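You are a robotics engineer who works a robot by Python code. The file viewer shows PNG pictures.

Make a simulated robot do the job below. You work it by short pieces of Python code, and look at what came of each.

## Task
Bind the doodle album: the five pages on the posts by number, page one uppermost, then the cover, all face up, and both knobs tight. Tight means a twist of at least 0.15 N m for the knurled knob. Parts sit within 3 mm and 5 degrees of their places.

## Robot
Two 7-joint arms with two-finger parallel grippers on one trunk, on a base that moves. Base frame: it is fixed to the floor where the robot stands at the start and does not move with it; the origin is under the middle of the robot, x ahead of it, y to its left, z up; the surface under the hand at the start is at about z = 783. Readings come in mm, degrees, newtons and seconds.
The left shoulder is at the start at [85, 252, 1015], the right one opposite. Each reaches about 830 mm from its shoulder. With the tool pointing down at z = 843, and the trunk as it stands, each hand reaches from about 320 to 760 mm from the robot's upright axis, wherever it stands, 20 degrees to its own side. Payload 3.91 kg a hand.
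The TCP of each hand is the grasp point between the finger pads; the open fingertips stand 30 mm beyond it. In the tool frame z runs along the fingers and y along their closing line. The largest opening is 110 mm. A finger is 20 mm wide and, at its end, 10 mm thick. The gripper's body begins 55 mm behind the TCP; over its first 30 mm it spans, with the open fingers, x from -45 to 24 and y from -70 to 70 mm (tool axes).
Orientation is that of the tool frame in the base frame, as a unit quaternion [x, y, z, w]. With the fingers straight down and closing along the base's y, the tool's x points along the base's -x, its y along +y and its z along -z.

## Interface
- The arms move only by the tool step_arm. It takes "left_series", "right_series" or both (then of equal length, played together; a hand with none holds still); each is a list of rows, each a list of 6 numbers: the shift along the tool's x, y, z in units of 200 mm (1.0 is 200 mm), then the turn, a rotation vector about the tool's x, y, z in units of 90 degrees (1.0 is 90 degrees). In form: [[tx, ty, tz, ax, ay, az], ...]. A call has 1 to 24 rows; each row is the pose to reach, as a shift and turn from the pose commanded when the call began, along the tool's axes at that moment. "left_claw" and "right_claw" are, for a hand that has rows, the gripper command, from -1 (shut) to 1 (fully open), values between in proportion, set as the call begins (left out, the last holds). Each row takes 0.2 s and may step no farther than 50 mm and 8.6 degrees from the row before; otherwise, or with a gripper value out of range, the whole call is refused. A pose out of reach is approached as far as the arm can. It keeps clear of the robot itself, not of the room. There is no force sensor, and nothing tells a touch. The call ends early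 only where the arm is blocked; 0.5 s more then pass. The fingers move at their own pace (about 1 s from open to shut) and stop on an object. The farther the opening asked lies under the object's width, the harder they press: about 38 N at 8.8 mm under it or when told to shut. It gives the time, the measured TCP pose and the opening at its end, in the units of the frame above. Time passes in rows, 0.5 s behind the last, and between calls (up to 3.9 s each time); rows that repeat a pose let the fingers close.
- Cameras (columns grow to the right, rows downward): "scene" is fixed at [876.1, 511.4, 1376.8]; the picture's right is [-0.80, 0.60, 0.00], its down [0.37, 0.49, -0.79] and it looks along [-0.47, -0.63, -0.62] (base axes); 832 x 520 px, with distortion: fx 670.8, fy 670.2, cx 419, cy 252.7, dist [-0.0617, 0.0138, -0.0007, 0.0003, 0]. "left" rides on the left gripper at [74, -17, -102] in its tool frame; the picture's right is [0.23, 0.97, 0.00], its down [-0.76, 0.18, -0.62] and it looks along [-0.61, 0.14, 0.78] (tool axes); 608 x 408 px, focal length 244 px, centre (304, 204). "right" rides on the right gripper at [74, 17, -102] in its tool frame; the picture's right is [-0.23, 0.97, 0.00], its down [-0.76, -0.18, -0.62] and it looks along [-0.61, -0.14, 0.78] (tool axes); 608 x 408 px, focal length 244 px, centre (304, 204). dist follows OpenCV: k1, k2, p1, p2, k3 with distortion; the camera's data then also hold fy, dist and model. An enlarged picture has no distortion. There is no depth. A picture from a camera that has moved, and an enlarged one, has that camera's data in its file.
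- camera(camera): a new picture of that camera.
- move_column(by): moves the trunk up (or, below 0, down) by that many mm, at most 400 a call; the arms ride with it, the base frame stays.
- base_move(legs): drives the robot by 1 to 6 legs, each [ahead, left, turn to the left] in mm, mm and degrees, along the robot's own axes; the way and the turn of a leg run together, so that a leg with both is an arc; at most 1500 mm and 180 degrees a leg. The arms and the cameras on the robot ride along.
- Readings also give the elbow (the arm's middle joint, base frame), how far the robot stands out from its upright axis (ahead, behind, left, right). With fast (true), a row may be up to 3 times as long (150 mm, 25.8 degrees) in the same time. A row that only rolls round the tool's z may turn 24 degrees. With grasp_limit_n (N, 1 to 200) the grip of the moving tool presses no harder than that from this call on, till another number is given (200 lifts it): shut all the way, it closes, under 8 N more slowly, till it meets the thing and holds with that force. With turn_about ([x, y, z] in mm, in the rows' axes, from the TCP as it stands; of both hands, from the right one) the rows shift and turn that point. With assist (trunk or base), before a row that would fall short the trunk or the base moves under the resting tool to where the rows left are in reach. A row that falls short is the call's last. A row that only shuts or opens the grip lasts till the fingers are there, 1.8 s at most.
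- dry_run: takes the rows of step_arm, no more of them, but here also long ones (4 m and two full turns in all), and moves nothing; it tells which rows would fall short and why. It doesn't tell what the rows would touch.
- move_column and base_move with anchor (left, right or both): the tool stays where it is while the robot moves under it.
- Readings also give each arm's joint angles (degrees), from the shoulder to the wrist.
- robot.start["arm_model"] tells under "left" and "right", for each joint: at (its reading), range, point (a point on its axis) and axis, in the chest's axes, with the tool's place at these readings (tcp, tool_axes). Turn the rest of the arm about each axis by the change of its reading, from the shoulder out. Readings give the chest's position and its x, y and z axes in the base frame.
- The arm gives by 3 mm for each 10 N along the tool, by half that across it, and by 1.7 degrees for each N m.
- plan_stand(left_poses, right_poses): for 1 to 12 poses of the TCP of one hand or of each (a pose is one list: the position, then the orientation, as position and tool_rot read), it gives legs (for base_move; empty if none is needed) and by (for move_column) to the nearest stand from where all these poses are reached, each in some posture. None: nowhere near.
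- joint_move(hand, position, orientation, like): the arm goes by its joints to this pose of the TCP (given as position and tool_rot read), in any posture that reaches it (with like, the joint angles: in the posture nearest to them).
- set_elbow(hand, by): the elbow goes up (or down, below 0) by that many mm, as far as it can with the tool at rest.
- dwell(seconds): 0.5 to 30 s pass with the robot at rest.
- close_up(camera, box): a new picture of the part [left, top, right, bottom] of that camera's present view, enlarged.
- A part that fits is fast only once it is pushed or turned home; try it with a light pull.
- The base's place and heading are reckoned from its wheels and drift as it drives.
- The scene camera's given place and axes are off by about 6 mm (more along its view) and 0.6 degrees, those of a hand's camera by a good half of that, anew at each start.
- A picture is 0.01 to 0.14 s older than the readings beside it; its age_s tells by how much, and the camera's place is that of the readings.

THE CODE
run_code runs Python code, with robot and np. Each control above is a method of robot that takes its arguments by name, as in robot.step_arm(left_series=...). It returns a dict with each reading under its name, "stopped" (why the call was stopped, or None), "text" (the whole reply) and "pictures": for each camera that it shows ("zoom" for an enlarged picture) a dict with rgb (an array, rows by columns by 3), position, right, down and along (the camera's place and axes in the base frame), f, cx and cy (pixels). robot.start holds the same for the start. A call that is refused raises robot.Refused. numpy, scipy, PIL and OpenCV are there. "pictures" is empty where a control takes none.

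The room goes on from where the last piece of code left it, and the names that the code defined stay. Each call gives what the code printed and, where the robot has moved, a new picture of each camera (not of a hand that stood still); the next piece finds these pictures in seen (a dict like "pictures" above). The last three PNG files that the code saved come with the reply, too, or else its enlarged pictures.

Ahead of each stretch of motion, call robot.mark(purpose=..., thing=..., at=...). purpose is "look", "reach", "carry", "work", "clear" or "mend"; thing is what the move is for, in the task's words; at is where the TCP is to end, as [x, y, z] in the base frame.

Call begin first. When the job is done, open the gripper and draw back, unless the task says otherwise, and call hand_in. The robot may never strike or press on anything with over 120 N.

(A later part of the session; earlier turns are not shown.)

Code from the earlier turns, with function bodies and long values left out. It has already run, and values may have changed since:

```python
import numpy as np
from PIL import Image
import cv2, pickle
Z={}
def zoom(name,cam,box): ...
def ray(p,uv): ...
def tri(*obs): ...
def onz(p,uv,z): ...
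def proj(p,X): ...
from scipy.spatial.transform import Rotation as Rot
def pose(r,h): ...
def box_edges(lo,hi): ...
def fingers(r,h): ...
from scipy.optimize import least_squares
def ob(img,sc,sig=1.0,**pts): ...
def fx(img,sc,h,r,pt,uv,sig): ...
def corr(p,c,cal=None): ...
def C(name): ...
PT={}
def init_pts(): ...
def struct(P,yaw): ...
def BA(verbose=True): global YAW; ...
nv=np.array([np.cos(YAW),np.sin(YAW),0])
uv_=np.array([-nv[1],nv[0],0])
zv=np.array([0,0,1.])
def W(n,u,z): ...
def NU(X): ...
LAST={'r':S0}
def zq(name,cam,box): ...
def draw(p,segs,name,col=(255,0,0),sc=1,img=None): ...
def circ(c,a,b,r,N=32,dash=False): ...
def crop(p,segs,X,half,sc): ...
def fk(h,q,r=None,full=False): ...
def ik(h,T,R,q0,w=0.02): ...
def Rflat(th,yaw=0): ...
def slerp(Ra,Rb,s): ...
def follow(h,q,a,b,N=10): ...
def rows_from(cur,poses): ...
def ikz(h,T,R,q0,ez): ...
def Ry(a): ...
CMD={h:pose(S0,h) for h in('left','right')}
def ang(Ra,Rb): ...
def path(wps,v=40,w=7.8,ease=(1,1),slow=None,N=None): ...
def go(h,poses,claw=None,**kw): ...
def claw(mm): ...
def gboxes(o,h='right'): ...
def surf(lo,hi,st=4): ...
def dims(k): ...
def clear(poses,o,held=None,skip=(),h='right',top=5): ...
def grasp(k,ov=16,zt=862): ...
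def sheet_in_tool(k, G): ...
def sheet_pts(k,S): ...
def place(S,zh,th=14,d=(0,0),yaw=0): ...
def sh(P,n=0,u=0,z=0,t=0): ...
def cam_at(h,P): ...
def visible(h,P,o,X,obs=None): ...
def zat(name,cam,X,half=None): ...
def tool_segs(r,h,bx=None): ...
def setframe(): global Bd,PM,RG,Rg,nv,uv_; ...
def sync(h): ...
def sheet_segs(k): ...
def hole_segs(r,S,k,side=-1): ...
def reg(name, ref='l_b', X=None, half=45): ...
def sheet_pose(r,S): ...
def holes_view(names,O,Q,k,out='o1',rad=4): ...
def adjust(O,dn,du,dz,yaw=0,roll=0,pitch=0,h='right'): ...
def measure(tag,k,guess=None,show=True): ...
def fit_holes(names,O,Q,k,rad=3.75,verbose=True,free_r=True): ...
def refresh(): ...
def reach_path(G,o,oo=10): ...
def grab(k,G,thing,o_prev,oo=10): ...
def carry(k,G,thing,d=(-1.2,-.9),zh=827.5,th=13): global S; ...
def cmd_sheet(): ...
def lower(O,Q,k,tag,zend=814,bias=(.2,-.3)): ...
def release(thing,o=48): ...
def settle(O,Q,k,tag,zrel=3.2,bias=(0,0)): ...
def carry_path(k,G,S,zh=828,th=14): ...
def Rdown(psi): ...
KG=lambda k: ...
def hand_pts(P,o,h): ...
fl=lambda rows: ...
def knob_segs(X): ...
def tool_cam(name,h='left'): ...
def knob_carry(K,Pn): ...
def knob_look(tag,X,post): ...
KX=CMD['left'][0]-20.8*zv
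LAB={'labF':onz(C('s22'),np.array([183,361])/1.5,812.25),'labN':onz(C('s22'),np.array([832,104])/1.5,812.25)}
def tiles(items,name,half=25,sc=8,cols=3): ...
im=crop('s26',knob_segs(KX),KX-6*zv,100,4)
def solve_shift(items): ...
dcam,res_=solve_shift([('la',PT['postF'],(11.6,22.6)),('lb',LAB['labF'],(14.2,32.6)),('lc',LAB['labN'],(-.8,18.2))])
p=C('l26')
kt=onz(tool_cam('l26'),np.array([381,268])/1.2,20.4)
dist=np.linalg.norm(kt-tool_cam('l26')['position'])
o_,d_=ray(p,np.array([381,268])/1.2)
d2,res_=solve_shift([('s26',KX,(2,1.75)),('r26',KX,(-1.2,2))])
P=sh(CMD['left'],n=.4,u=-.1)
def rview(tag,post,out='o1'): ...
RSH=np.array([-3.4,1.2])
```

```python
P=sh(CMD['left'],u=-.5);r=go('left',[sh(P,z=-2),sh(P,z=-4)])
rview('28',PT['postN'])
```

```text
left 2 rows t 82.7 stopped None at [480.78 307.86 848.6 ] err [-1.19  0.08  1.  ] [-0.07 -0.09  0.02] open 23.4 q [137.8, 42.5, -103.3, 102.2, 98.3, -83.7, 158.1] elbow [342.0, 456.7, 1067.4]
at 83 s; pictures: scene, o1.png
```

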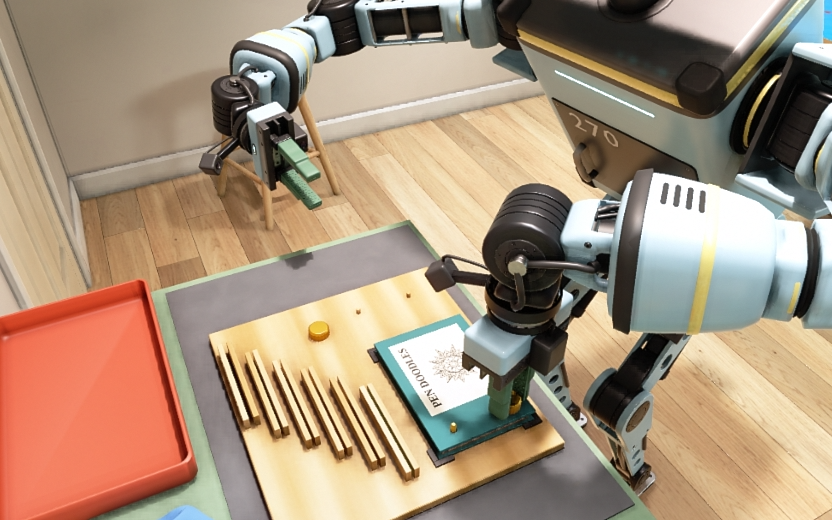

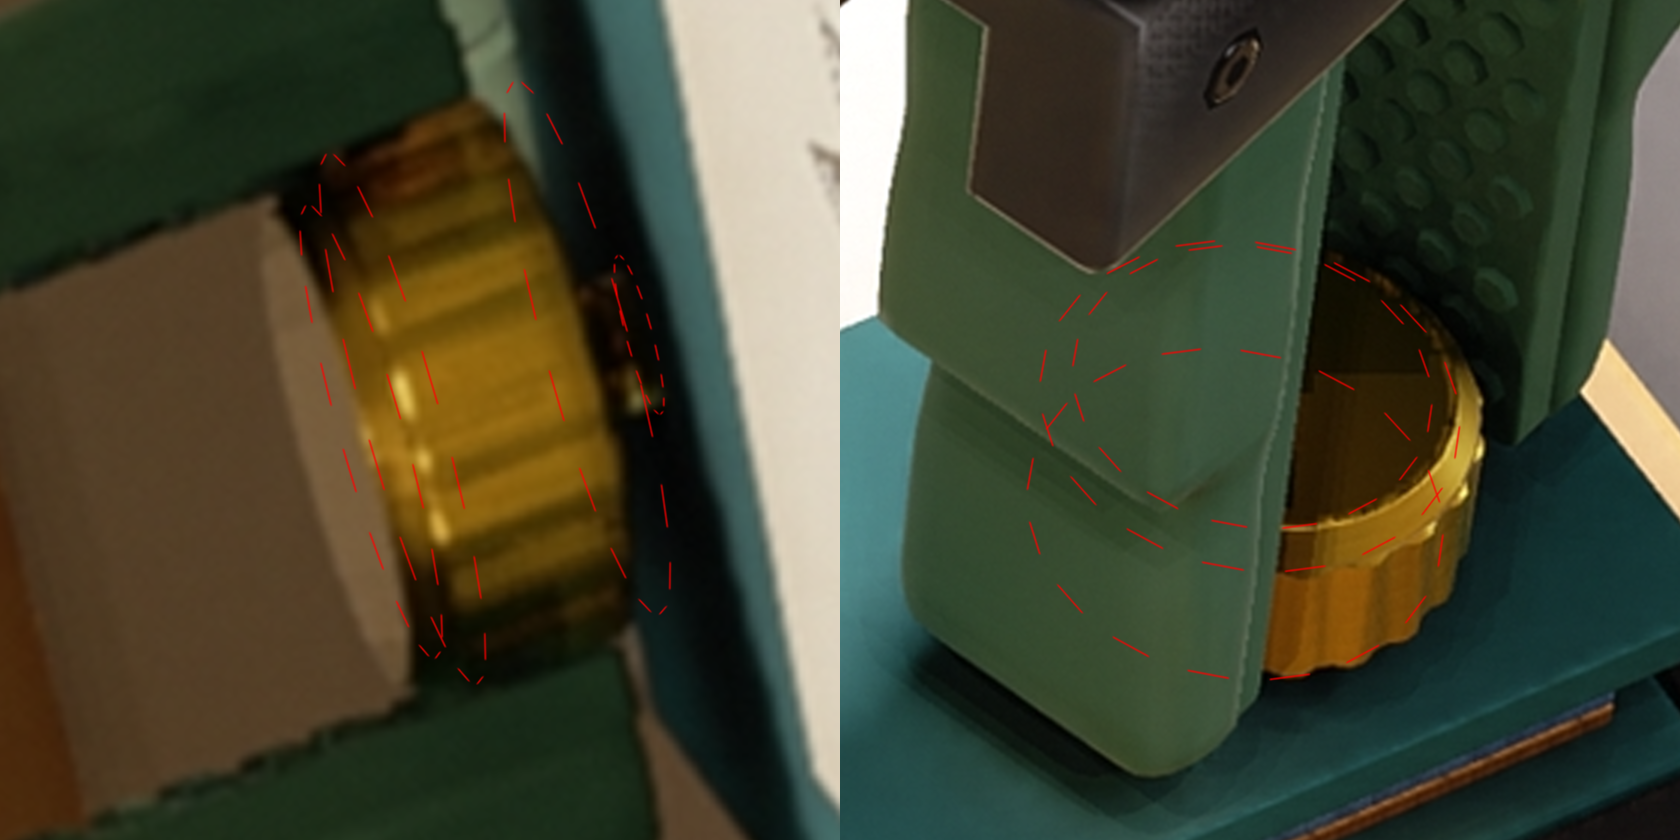

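```python
def roll(h,deg,dz=0,claw_=None,step=23.5,**kw):
    n=int(np.ceil(abs(deg)/step+1.0));st=np.ones(n);st[0]=st[-1]=.5;s=np.cumsum(st)/st.sum()
    rows=[[0.,0.,float(dz*x/200),0.,0.,float(deg*x/90)] for x in s];a={h+'_series':rows}
    if claw_ is not None:a[h+'_claw']=float(claw_)
    out=robot.step_arm(**a,**kw);T,R=CMD[h];CMD[h]=(T+R[:,2]*dz,R@Rot.from_rotvec([0,0,np.radians(deg)]).as_matrix());LAST['r']=out
    t,Rm=pose(out,h)
    print(h,n,'rows t',out['time'],'stopped',out['stopped'],'at',NU(t),'err',NU(t-CMD[h][0]),np.round(np.degrees(Rot.from_matrix(CMD[h][1].T@Rm).as_rotvec()),2),'open',out[h+'_opening'],'q',out[h+'_joint angles'],[l for l in out['text'].split('\n') if 'allow' in l and h in l])
    if out['stopped']: print(out['text']);raise RuntimeError('stopped')
    return out
def kview(name): 
    zq(name,'left',[258,135,360,203]);return Z[name]['rgb']
kview('kv0')
print(robot.dry_run(left_series=[[0,0,0,0,0,a/90] for a in(60,120,180,240,300,320)])['text'])
robot.mark(purpose='work',thing='first knob',at=[float(x) for x in CMD['left'][0]])
r=roll('left',320)
rview('29',PT['postN']);kview('kv1');Image.fromarray(np.hstack([Z['kv0']['rgb'],Z['kv1']['rgb']])).save('o2.png')
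```

```text
every row is in reach
left 15 rows t 86.1 stopped None at [481.17 306.92 848.1 ] err [-0.8  -0.87  0.5 ] [ 0.22 -0.08  0.13] open 23.4 q [130.2, 43.3, -93.1, 102.3, 93.7, -89.8, -161.2] ["left joints allow a turn about the tool's z of: [10.0, -330.0]"]
at 86 s; pictures: scene, left, o1.png, o2.png
```

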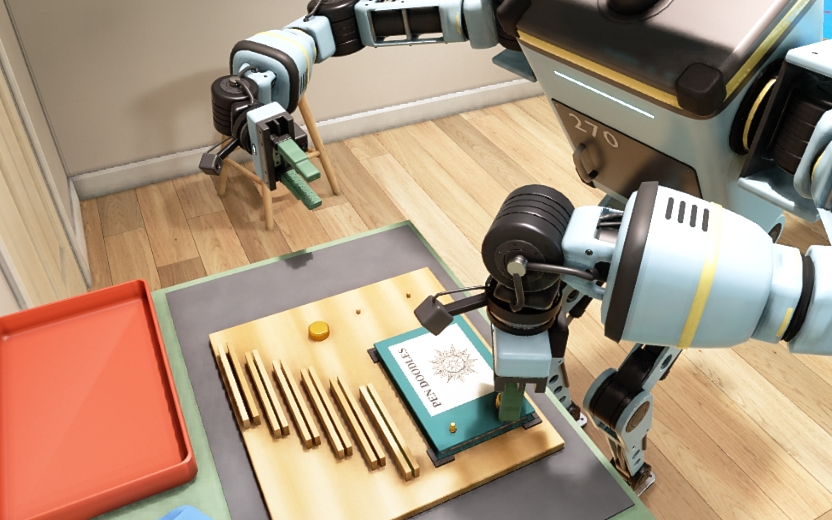

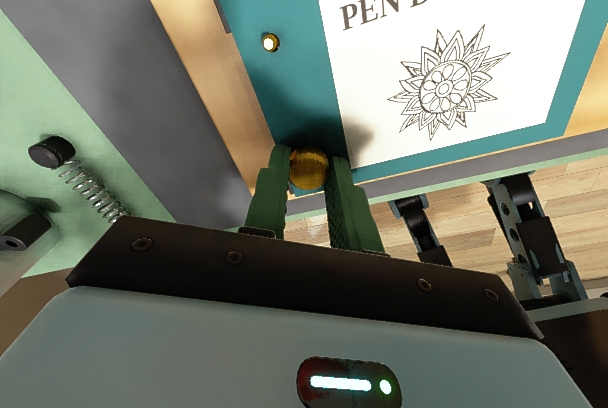

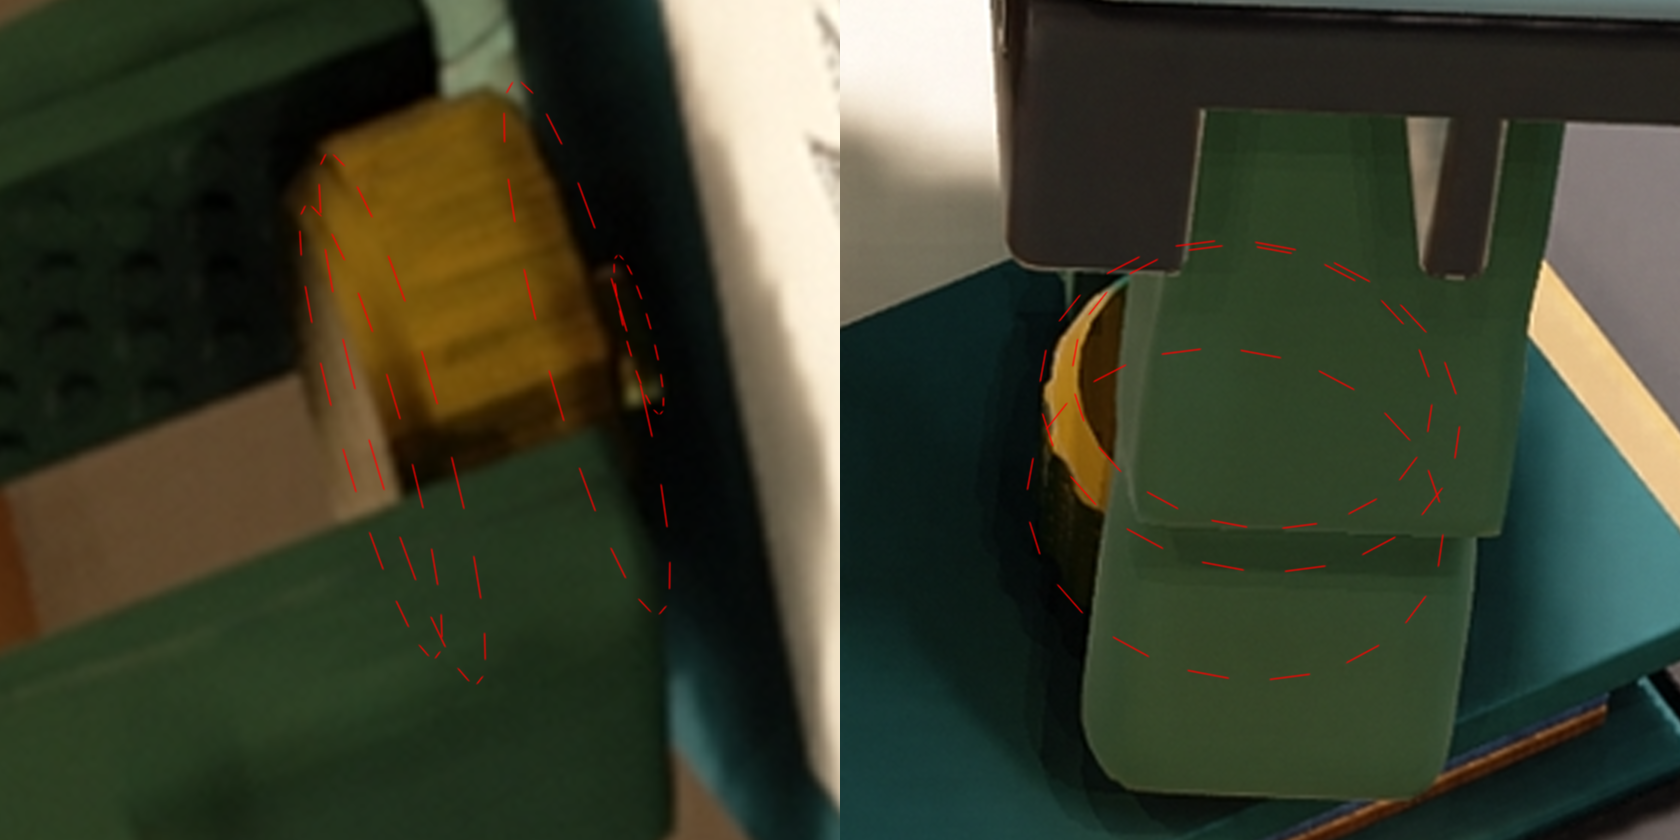

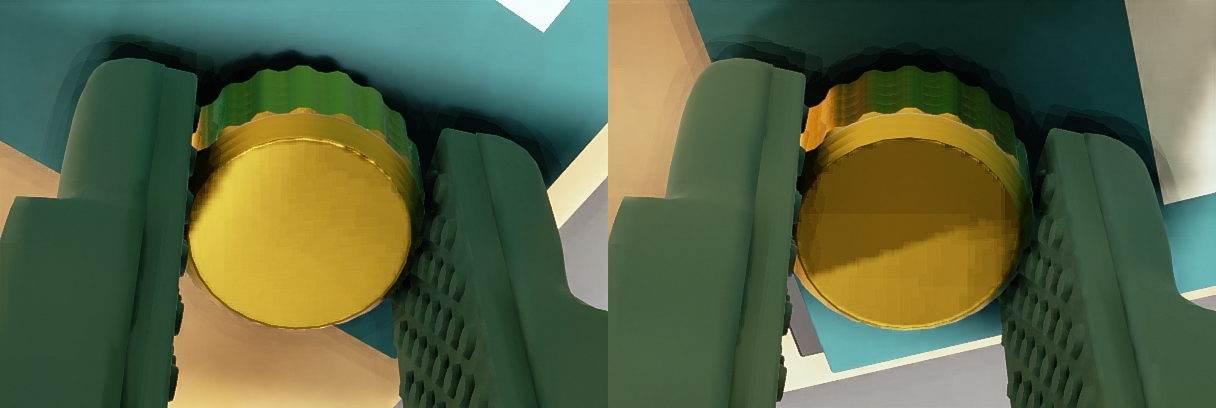

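```python
def rewind(deg=326,dz=0.8):
    go('left',[CMD['left']],claw(33))
    try: return roll('left',-deg,dz)
    except robot.Refused as e:
        print('refused',e);return roll('left',-deg,0)
r=rewind(326,.5)
rview('30',PT['postN'])
```

```text
left 1 rows t 86.7 stopped None at [482.47 307.58 846.  ] err [ 0.5  -0.21 -1.6 ] [ 0.22 -0.08  0.13] open 33.4 q [130.1, 43.3, -93.2, 102.3, 93.6, -89.7, -161.2] elbow [345.1, 457.9, 1034.9]
left 15 rows t 90.1 stopped None at [481.57 305.88 845.9 ] err [-0.4  -1.91 -1.2 ] [-0.07 -0.09 -0.01] open 33.4 q [137.1, 42.3, -102.8, 102.0, 98.1, -83.9, 164.2] ["left joints allow a turn about the tool's z of: [330.0, -10.0]"]
at 90 s; pictures: scene, left, o1.png
```

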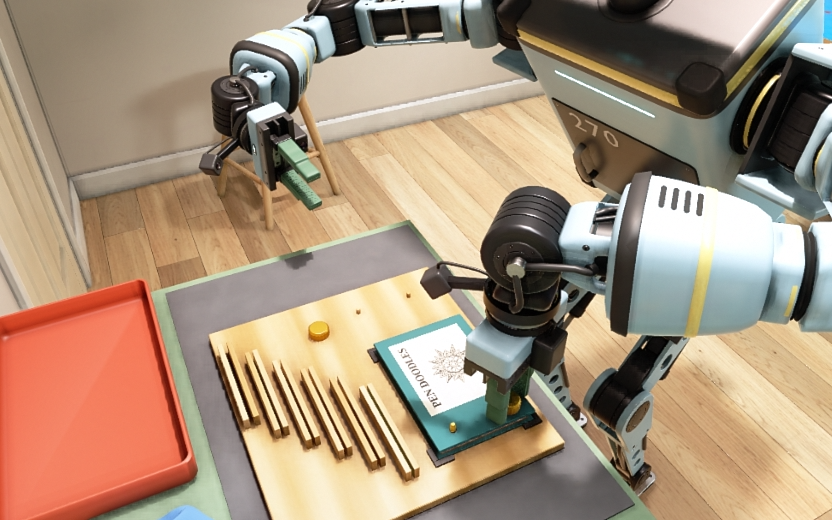

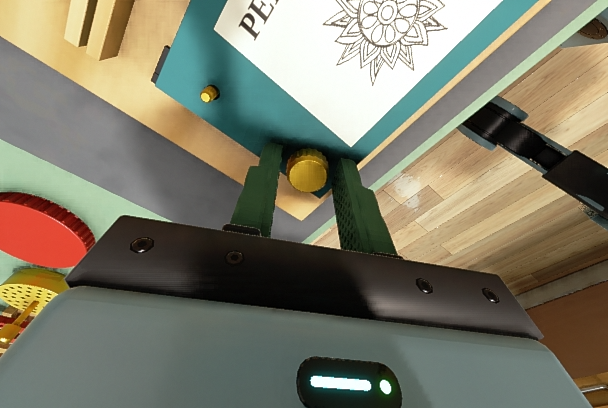

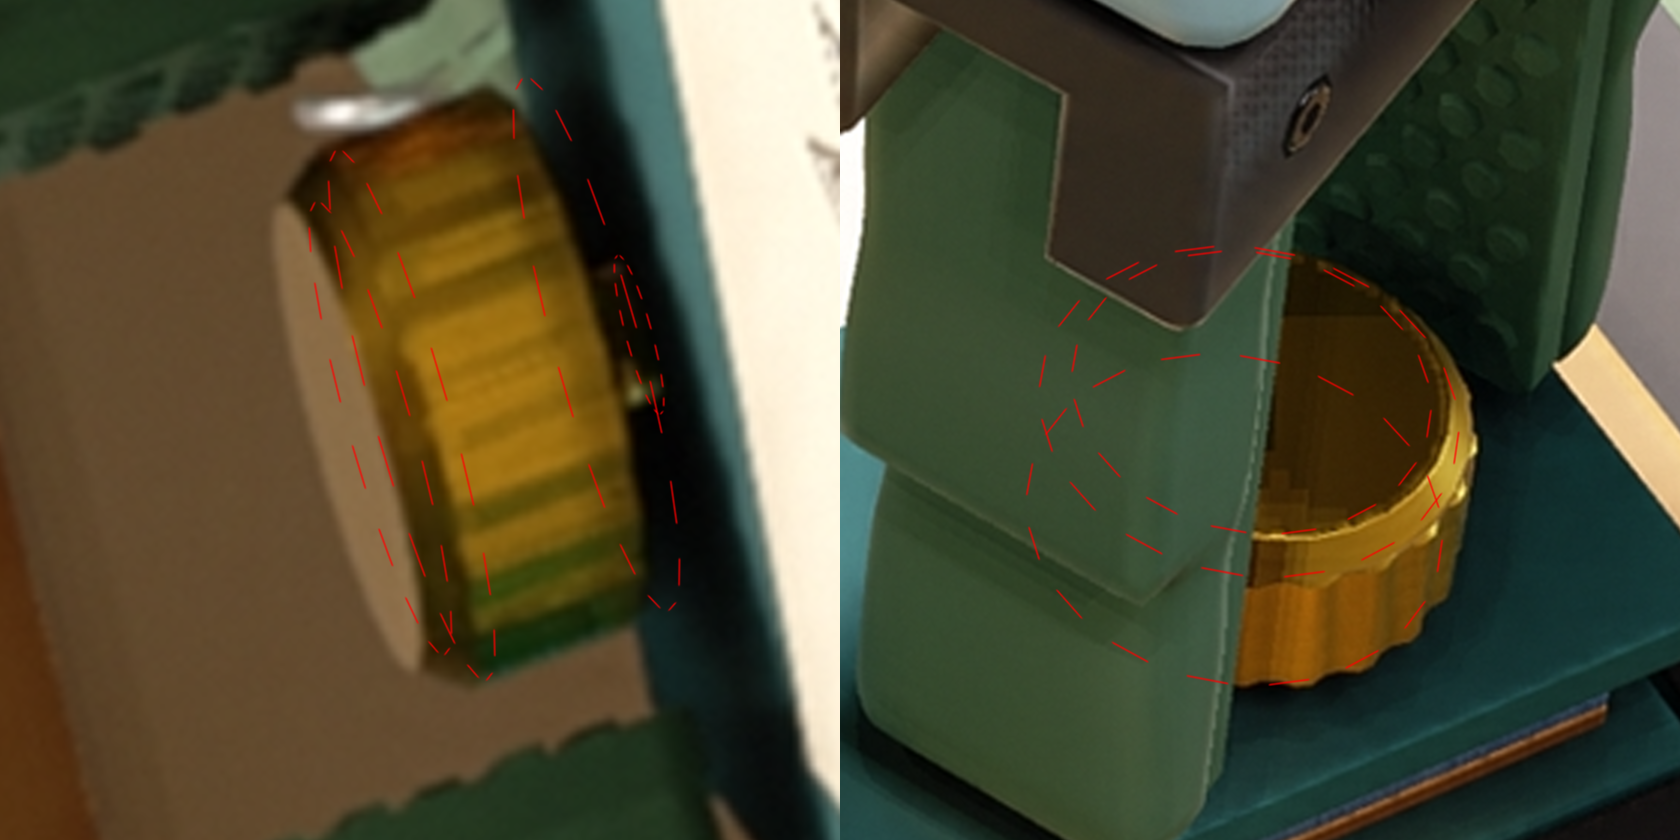

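```python
def stroke(deg=328,dz=1.0,**kw):
    go('left',[CMD['left']],-1,**kw);kview('kv0')
    r=roll('left',deg,dz);kview('kv1');Image.fromarray(np.hstack([Z['kv0']['rgb'],Z['kv1']['rgb']])).save('o2.png');return r
def rview(tag,post,out='o1'):
    zat('r'+tag,'right',post-3*zv);p=C('r'+tag);p['cx']+=RSH[0];p['cy']+=RSH[1]
    KX=np.r_[post[:2],812.2+11.7]
    a=crop(p,knob_segs(KX),post+2*zv,70,6)
    zat('s'+tag,'scene',post);b=crop('s'+tag,knob_segs(KX),post+2*zv,140,3)
    Image.fromarray(np.hstack([a,b])).save(out+'.png')
r=stroke(328,1.0)
rview('31',PT['postN'])
```

```text
left 1 rows t 91.1 stopped None at [481.45 305.96 845.7 ] err [-0.51 -1.83 -1.4 ] [-0.07 -0.09 -0.01] open 23.9 q [137.1, 42.4, -102.8, 102.1, 98.0, -83.9, 164.3] elbow [345.1, 454.5, 1065.7]
left 15 rows t 94.5 stopped None at [481.96 307.58 845.7 ] err [-0.01 -0.21 -0.4 ] [ 0.07 -0.15  0.2 ] open 23.5 q [130.5, 43.1, -94.1, 102.1, 94.0, -89.2, -163.2] ["left joints allow a turn about the tool's z of: [0.0, -330.0]"]
at 94 s; pictures: scene, left, o2.png, o1.png
```

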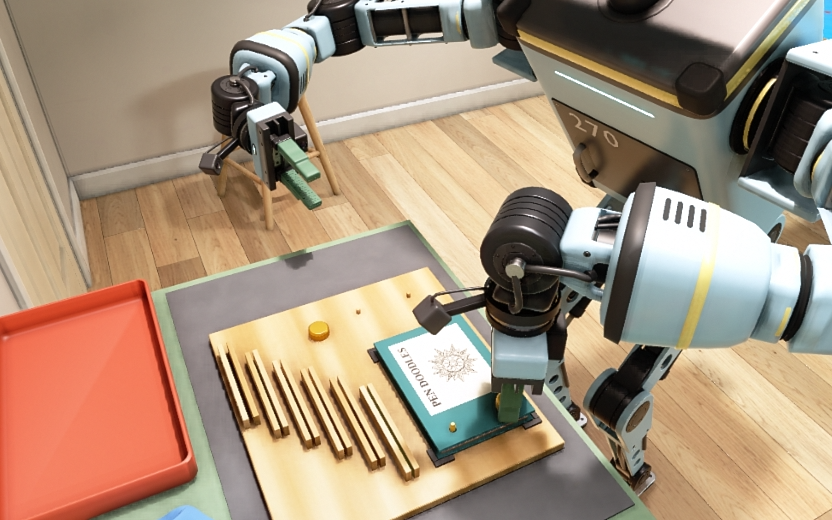

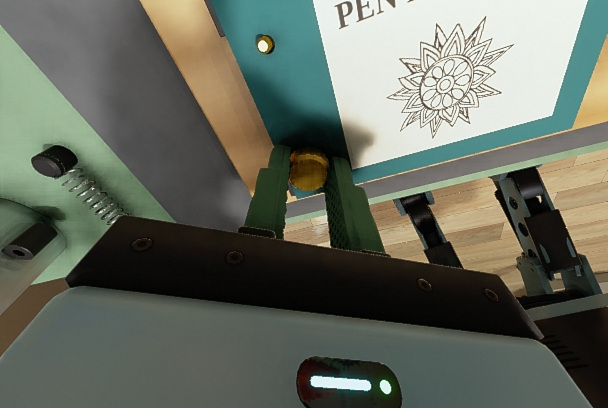

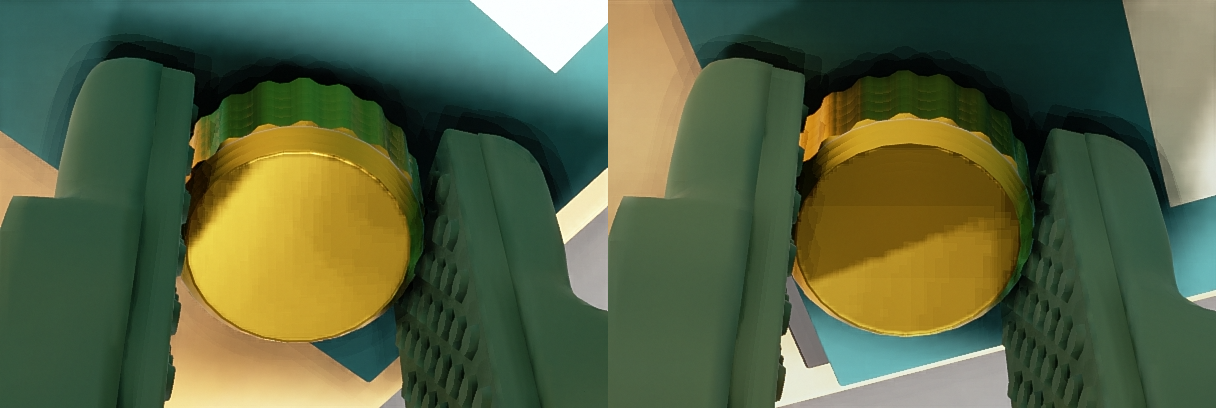

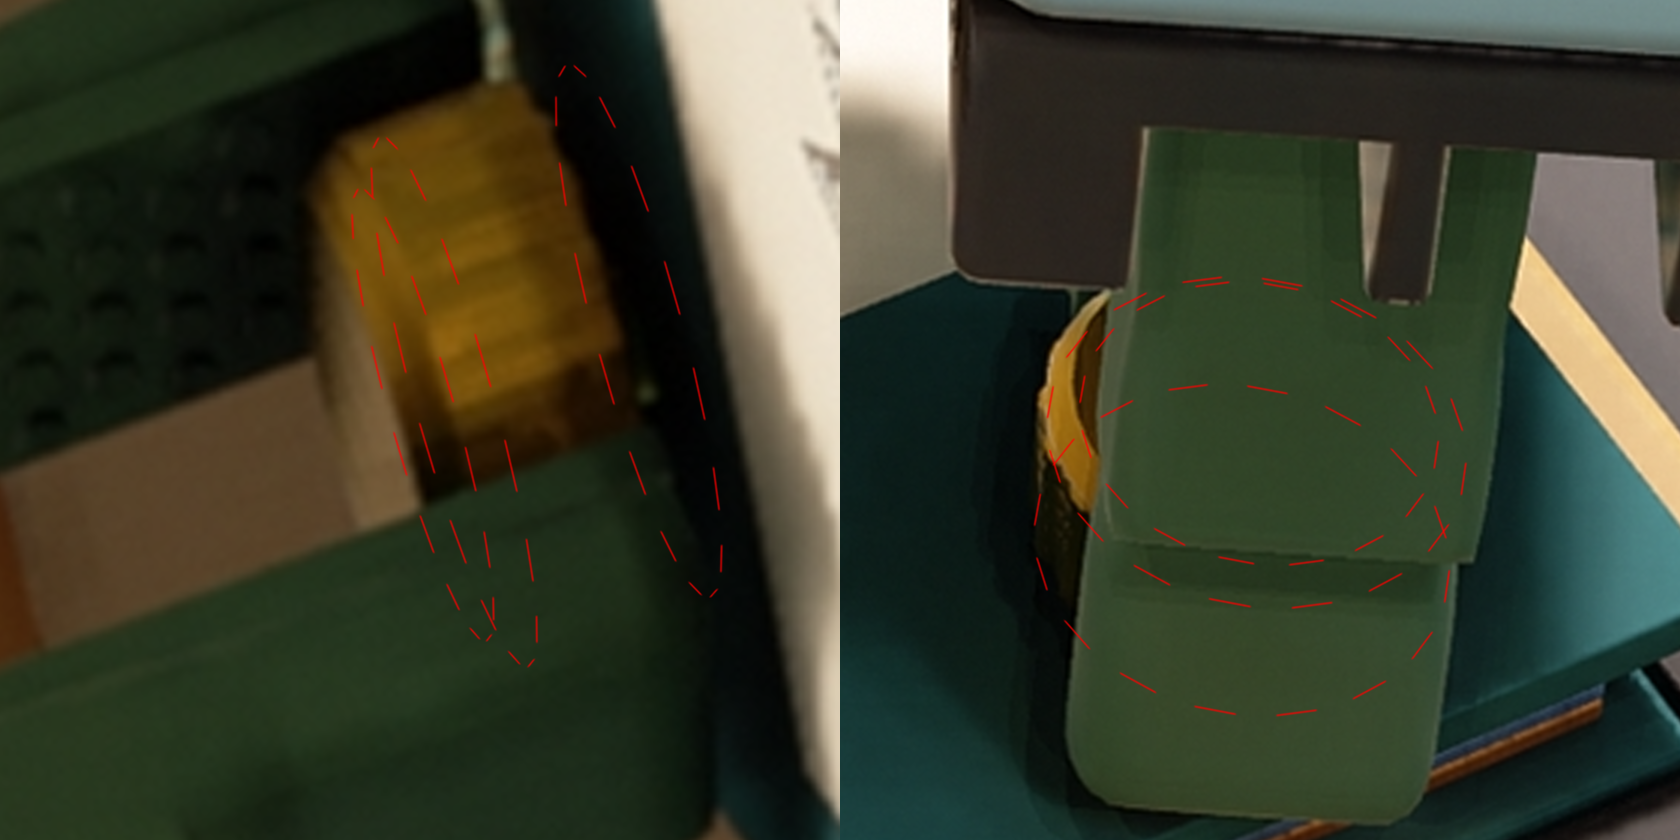

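```python
def roll(h,deg,dz=0,dn=0,du=0,step=23.5,**kw):
    n=int(np.ceil(abs(deg)/step+1.0));st=np.ones(n);st[0]=st[-1]=.5;s=np.cumsum(st)/st.sum()
    T,R=CMD[h];d=R.T@W(dn,du,-dz)
    rows=[[float(v) for v in np.r_[d*x/200,0,0,deg*x/90]] for x in s];a={h+'_series':rows}
    out=robot.step_arm(**a,**kw);CMD[h]=(T+R@d,R@Rot.from_rotvec([0,0,np.radians(deg)]).as_matrix());LAST['r']=out
    t,Rm=pose(out,h)
    print(h,n,'rows t',out['time'],'stopped',out['stopped'],'at',NU(t),'err',NU(t-CMD[h][0]),np.round(np.degrees(Rot.from_matrix(CMD[h][1].T@Rm).as_rotvec()),2),'open',out[h+'_opening'],'q',out[h+'_joint angles'])
    if out['stopped']: print(out['text']);raise RuntimeError('stopped')
    return out
def rewind(deg=328,dz=0,du=.7,dn=0):
    go('left',[CMD['left']],claw(33))
    try: return roll('left',-deg,dz,dn,du)
    except robot.Refused as e:
        print('refused',e);return roll('left',-deg,dz)
def stroke(deg=328,dz=1.0,du=0,dn=0,**kw):
    go('left',[CMD['left']],-1,**kw);kview('kv0')
    r=roll('left',deg,dz,dn,du);kview('kv1');Image.fromarray(np.hstack([Z['kv0']['rgb'],Z['kv1']['rgb']])).save('o2.png');return r
r=rewind(328,-.5,.7)
rview('32',PT['postN'],'o3')
r=stroke(328,1.0,-.5)
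rview('33',PT['postN'])
```

```text
left 1 rows t 95.0 stopped None at [481.97 307.48 845.8 ] err [ 0.01 -0.31 -0.3 ] [ 0.07 -0.15  0.2 ] open 32.5 q [130.5, 43.1, -94.1, 102.1, 94.0, -89.2, -163.3] elbow [347.4, 455.1, 1040.4]
left 15 rows t 98.5 stopped None at [482.8  307.95 844.5 ] err [ 0.83 -0.54 -2.1 ] [-0.32 -0.05  0.15] open 32.5 q [137.4, 42.3, -103.5, 101.9, 98.4, -83.4, 163.8]
left 1 rows t 99.2 stopped None at [482.49 307.99 844.3 ] err [ 0.52 -0.5  -2.3 ] [-0.32 -0.05  0.15] open 24.2 q [137.3, 42.3, -103.4, 101.9, 98.4, -83.4, 163.7] elbow [346.2, 455.9, 1069.6]
left 15 rows t 102.8 stopped None at [481.35 307.56 845.  ] err [-0.62 -0.42 -0.6 ] [-0.17  0.19  0.2 ] open 24.1 q [130.6, 43.3, -94.0, 102.3, 94.1, -89.0, -163.5]
at 103 s; pictures: scene, o3.png, o2.png, o1.png
```

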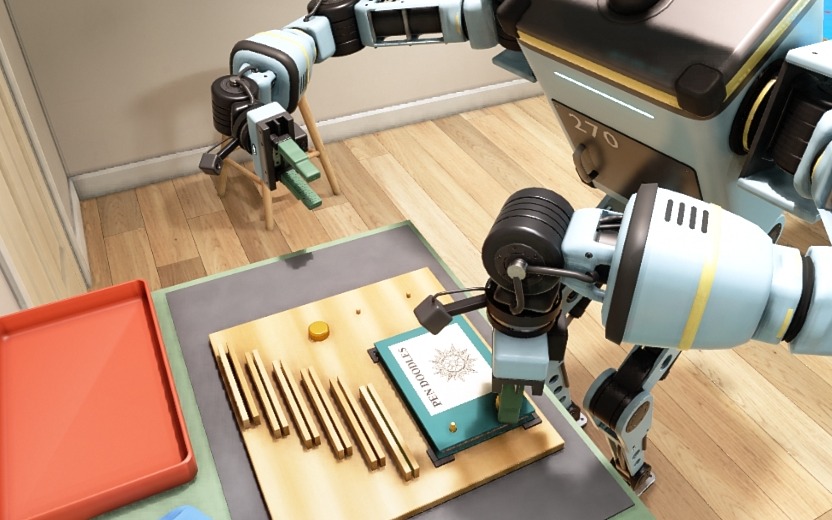

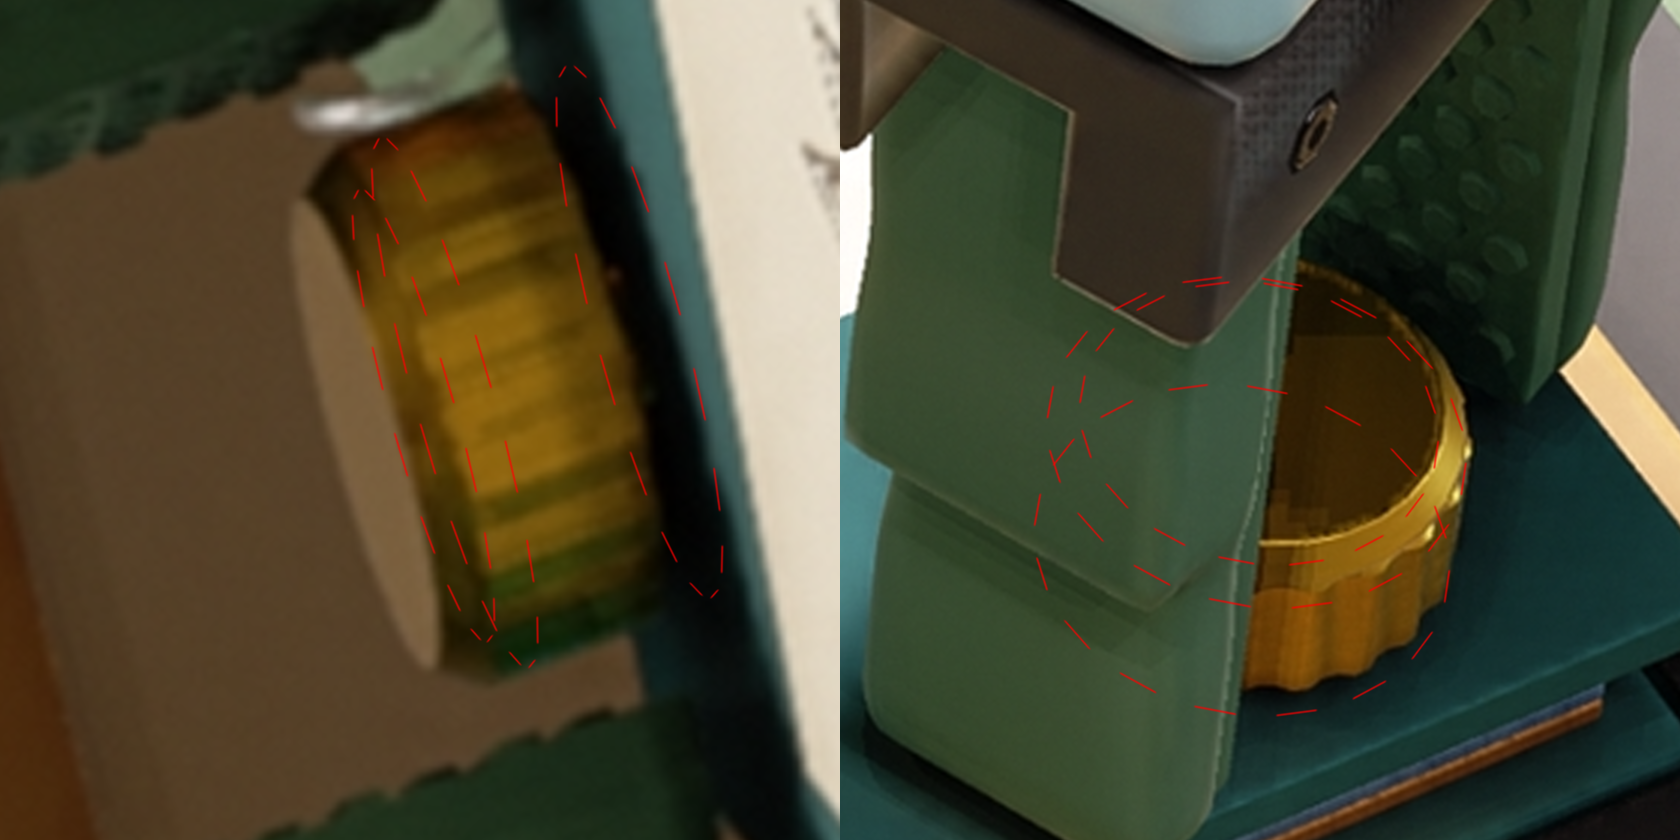

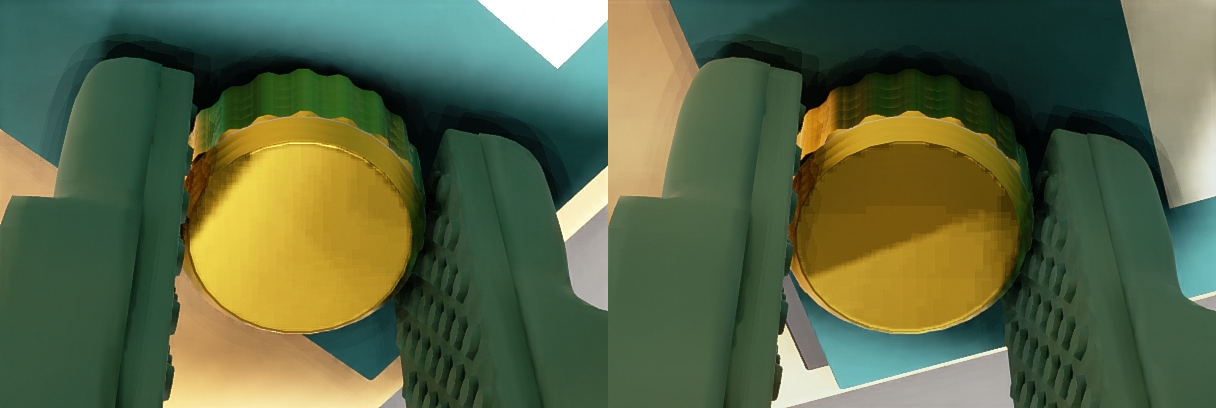

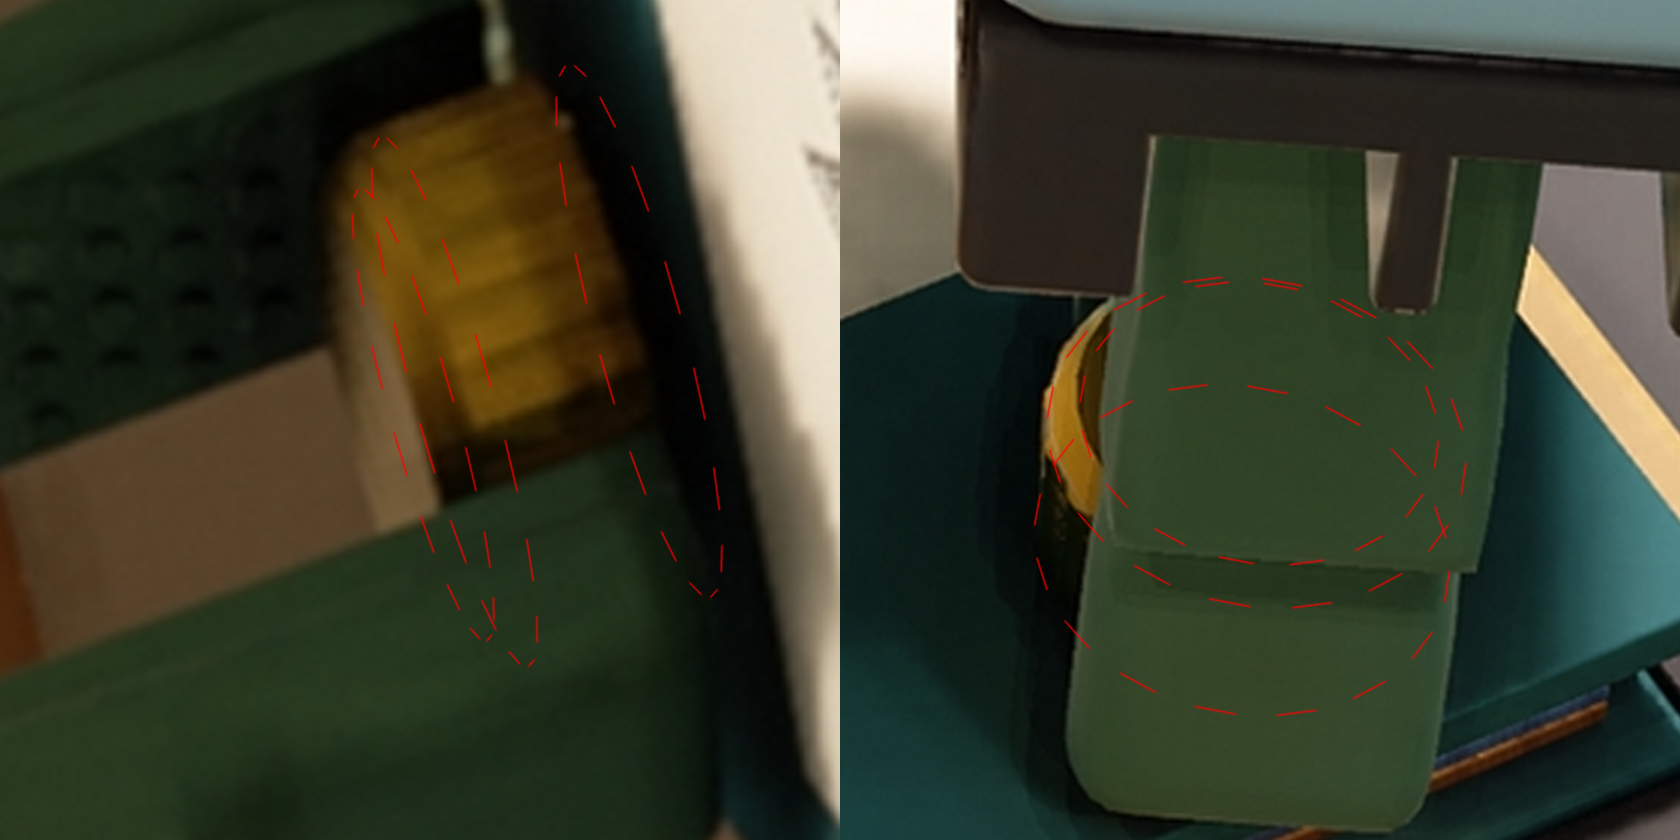

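```python
r=rewind(328,-.4,.5)
r=stroke(328,0.9,-.5)
r=rewind(328,-.4,.5)
rview('34',PT['postN'])
```

```text
left 1 rows t 103.3 stopped None at [480.88 307.37 843.8 ] err [-1.09 -0.62 -1.8 ] [-0.26 -0.02  0.2 ] open 33.2 q [130.5, 43.3, -94.0, 102.3, 94.0, -88.9, -163.5] elbow [345.9, 461.5, 1037.3]
left 15 rows t 106.8 stopped None at [481.9  307.87 845.8 ] err [-0.07 -0.61 -0.2 ] [-0.16 -0.02  0.06] open 33.2 q [137.8, 42.6, -103.5, 102.2, 98.3, -83.5, 163.9]
left 1 rows t 107.5 stopped None at [481.74 307.64 845.6 ] err [-0.23 -0.85 -0.4 ] [-0.07 -0.09  0.06] open 23.5 q [137.7, 42.6, -103.5, 102.3, 98.3, -83.5, 164.0] elbow [346.1, 456.6, 1068.4]
left 15 rows t 110.9 stopped None at [481.08 308.43 844.8 ] err [-0.89  0.44 -0.3 ] [ 0.11 -0.04  0.31] open 23.4 q [130.0, 43.3, -93.8, 102.3, 93.6, -89.1, -163.4]
left 1 rows t 111.4 stopped None at [482.96 308.18 845.6 ] err [0.99 0.19 0.5 ] [ 0.11 -0.04  0.45] open 32.5 q [130.1, 43.2, -93.8, 102.1, 93.6, -89.1, -163.6] elbow [345.0, 460.6, 1039.7]
left 15 rows t 114.8 stopped None at [482.25 307.13 844.6 ] err [ 0.28 -1.36 -0.9 ] [ 0.   0.  -0.1] open 32.5 q [137.0, 42.3, -103.4, 102.1, 97.7, -83.4, 164.3]
at 115 s; pictures: scene, left, o2.png, o1.png
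```

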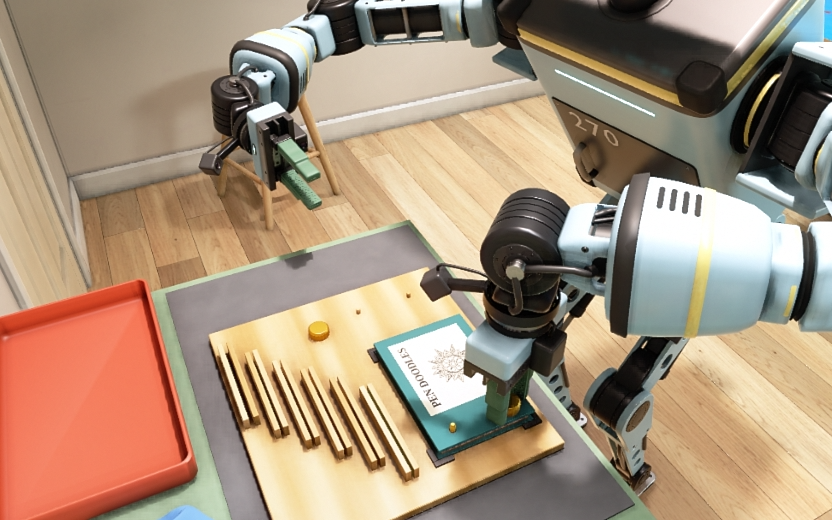

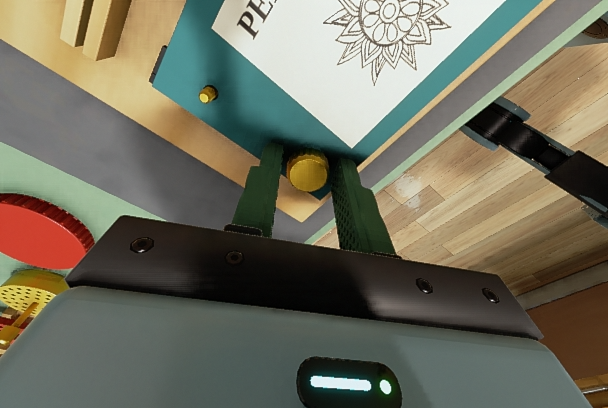

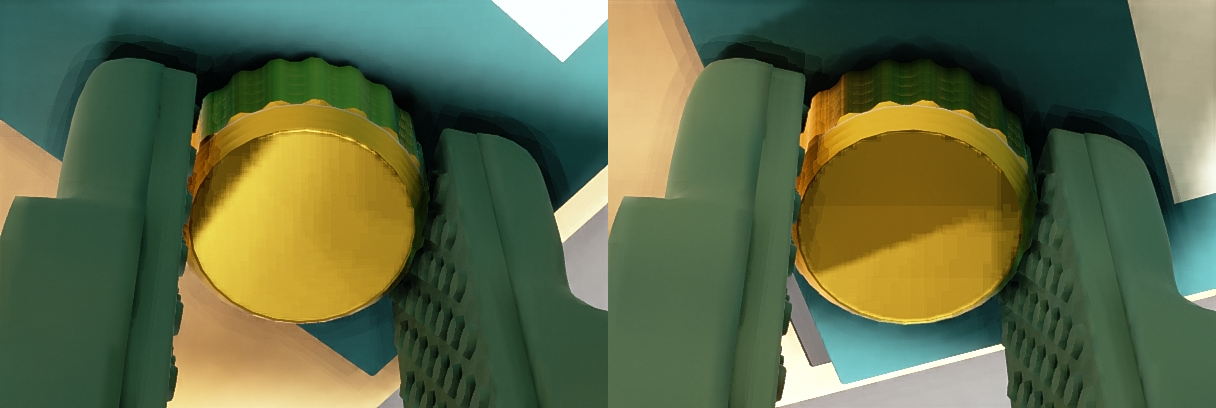

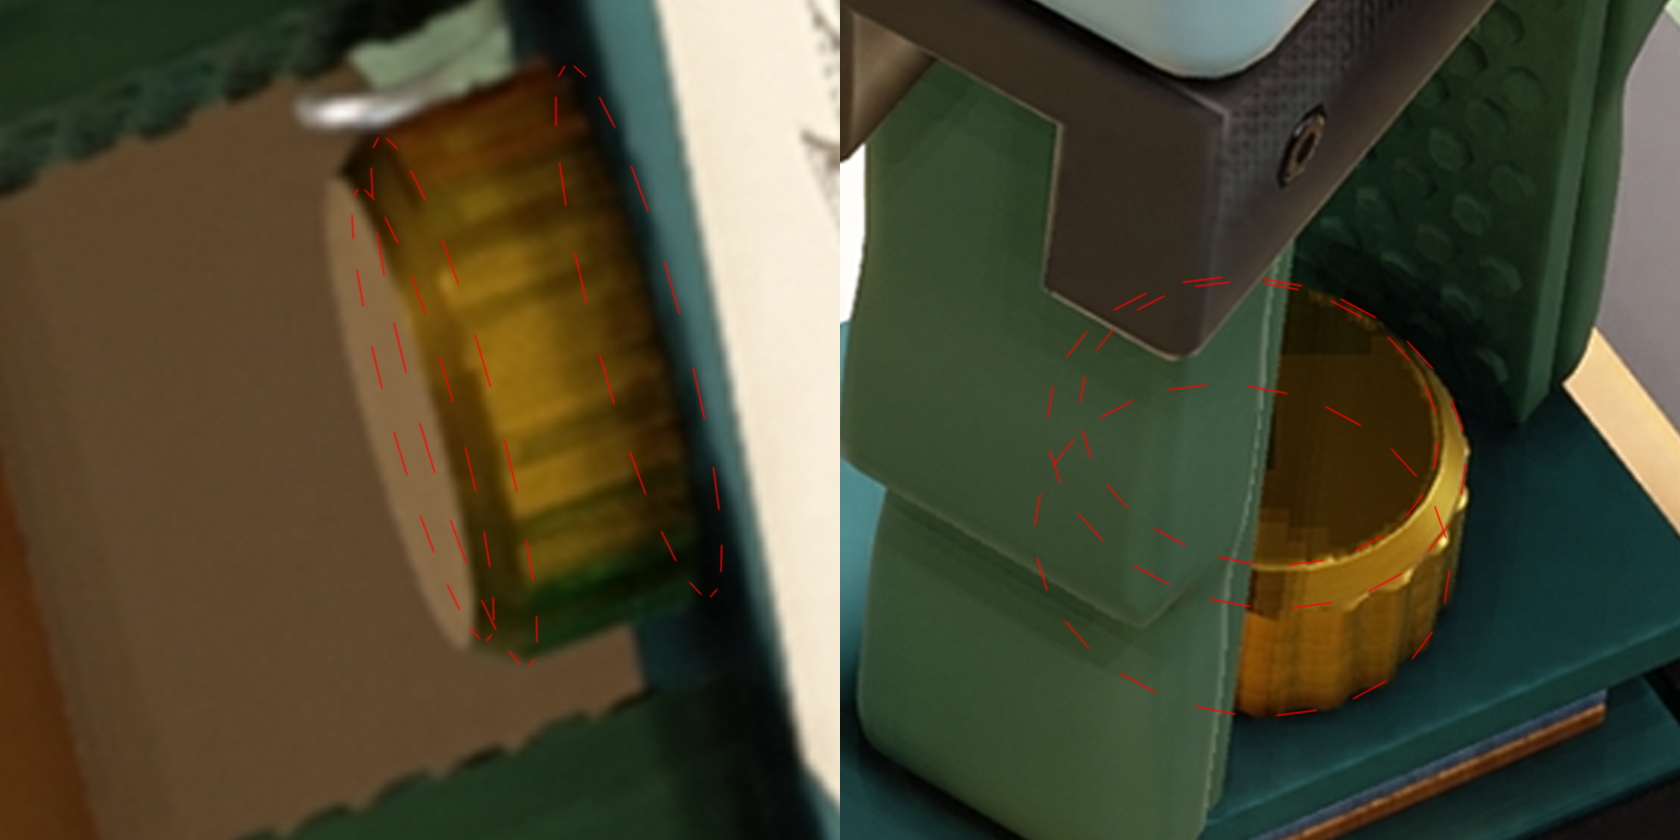

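```python
def knurl(name):
    # unwrap the knurled edge under the chamfer in the hand picture; gives the flutes' phase against the fingers
    p=tool_cam(name);g=p['rgb'].astype(np.float32)
    return g
def strip(names,out='o2'):
    Image.fromarray(np.vstack([cv2.resize(Z[n]['rgb'][40:190,170:450],None,fx=3,fy=2,interpolation=cv2.INTER_CUBIC) for n in names])).save(out+'.png')
go('left',[CMD['left']],-1);kview('kv0')
r=roll('left',328,.9,0,-.5);kview('kv1');strip(['kv0','kv1'])
rview('35',PT['postN'])
```

```text
left 1 rows t 115.6 stopped None at [482.15 307.11 844.8 ] err [ 0.18 -1.38 -0.7 ] [-0.07 -0.09  0.15] open 23.3 q [137.0, 42.3, -103.3, 102.1, 97.7, -83.4, 164.1] elbow [347.0, 452.6, 1066.8]
left 15 rows t 119.1 stopped None at [481.92 308.29 846.3 ] err [-0.05  0.3   1.7 ] [ 0.17 -0.19 -0.06] open 24.0 q [129.8, 43.2, -93.3, 102.4, 93.3, -89.6, -162.9]
at 119 s; pictures: scene, left, o2.png, o1.png
```

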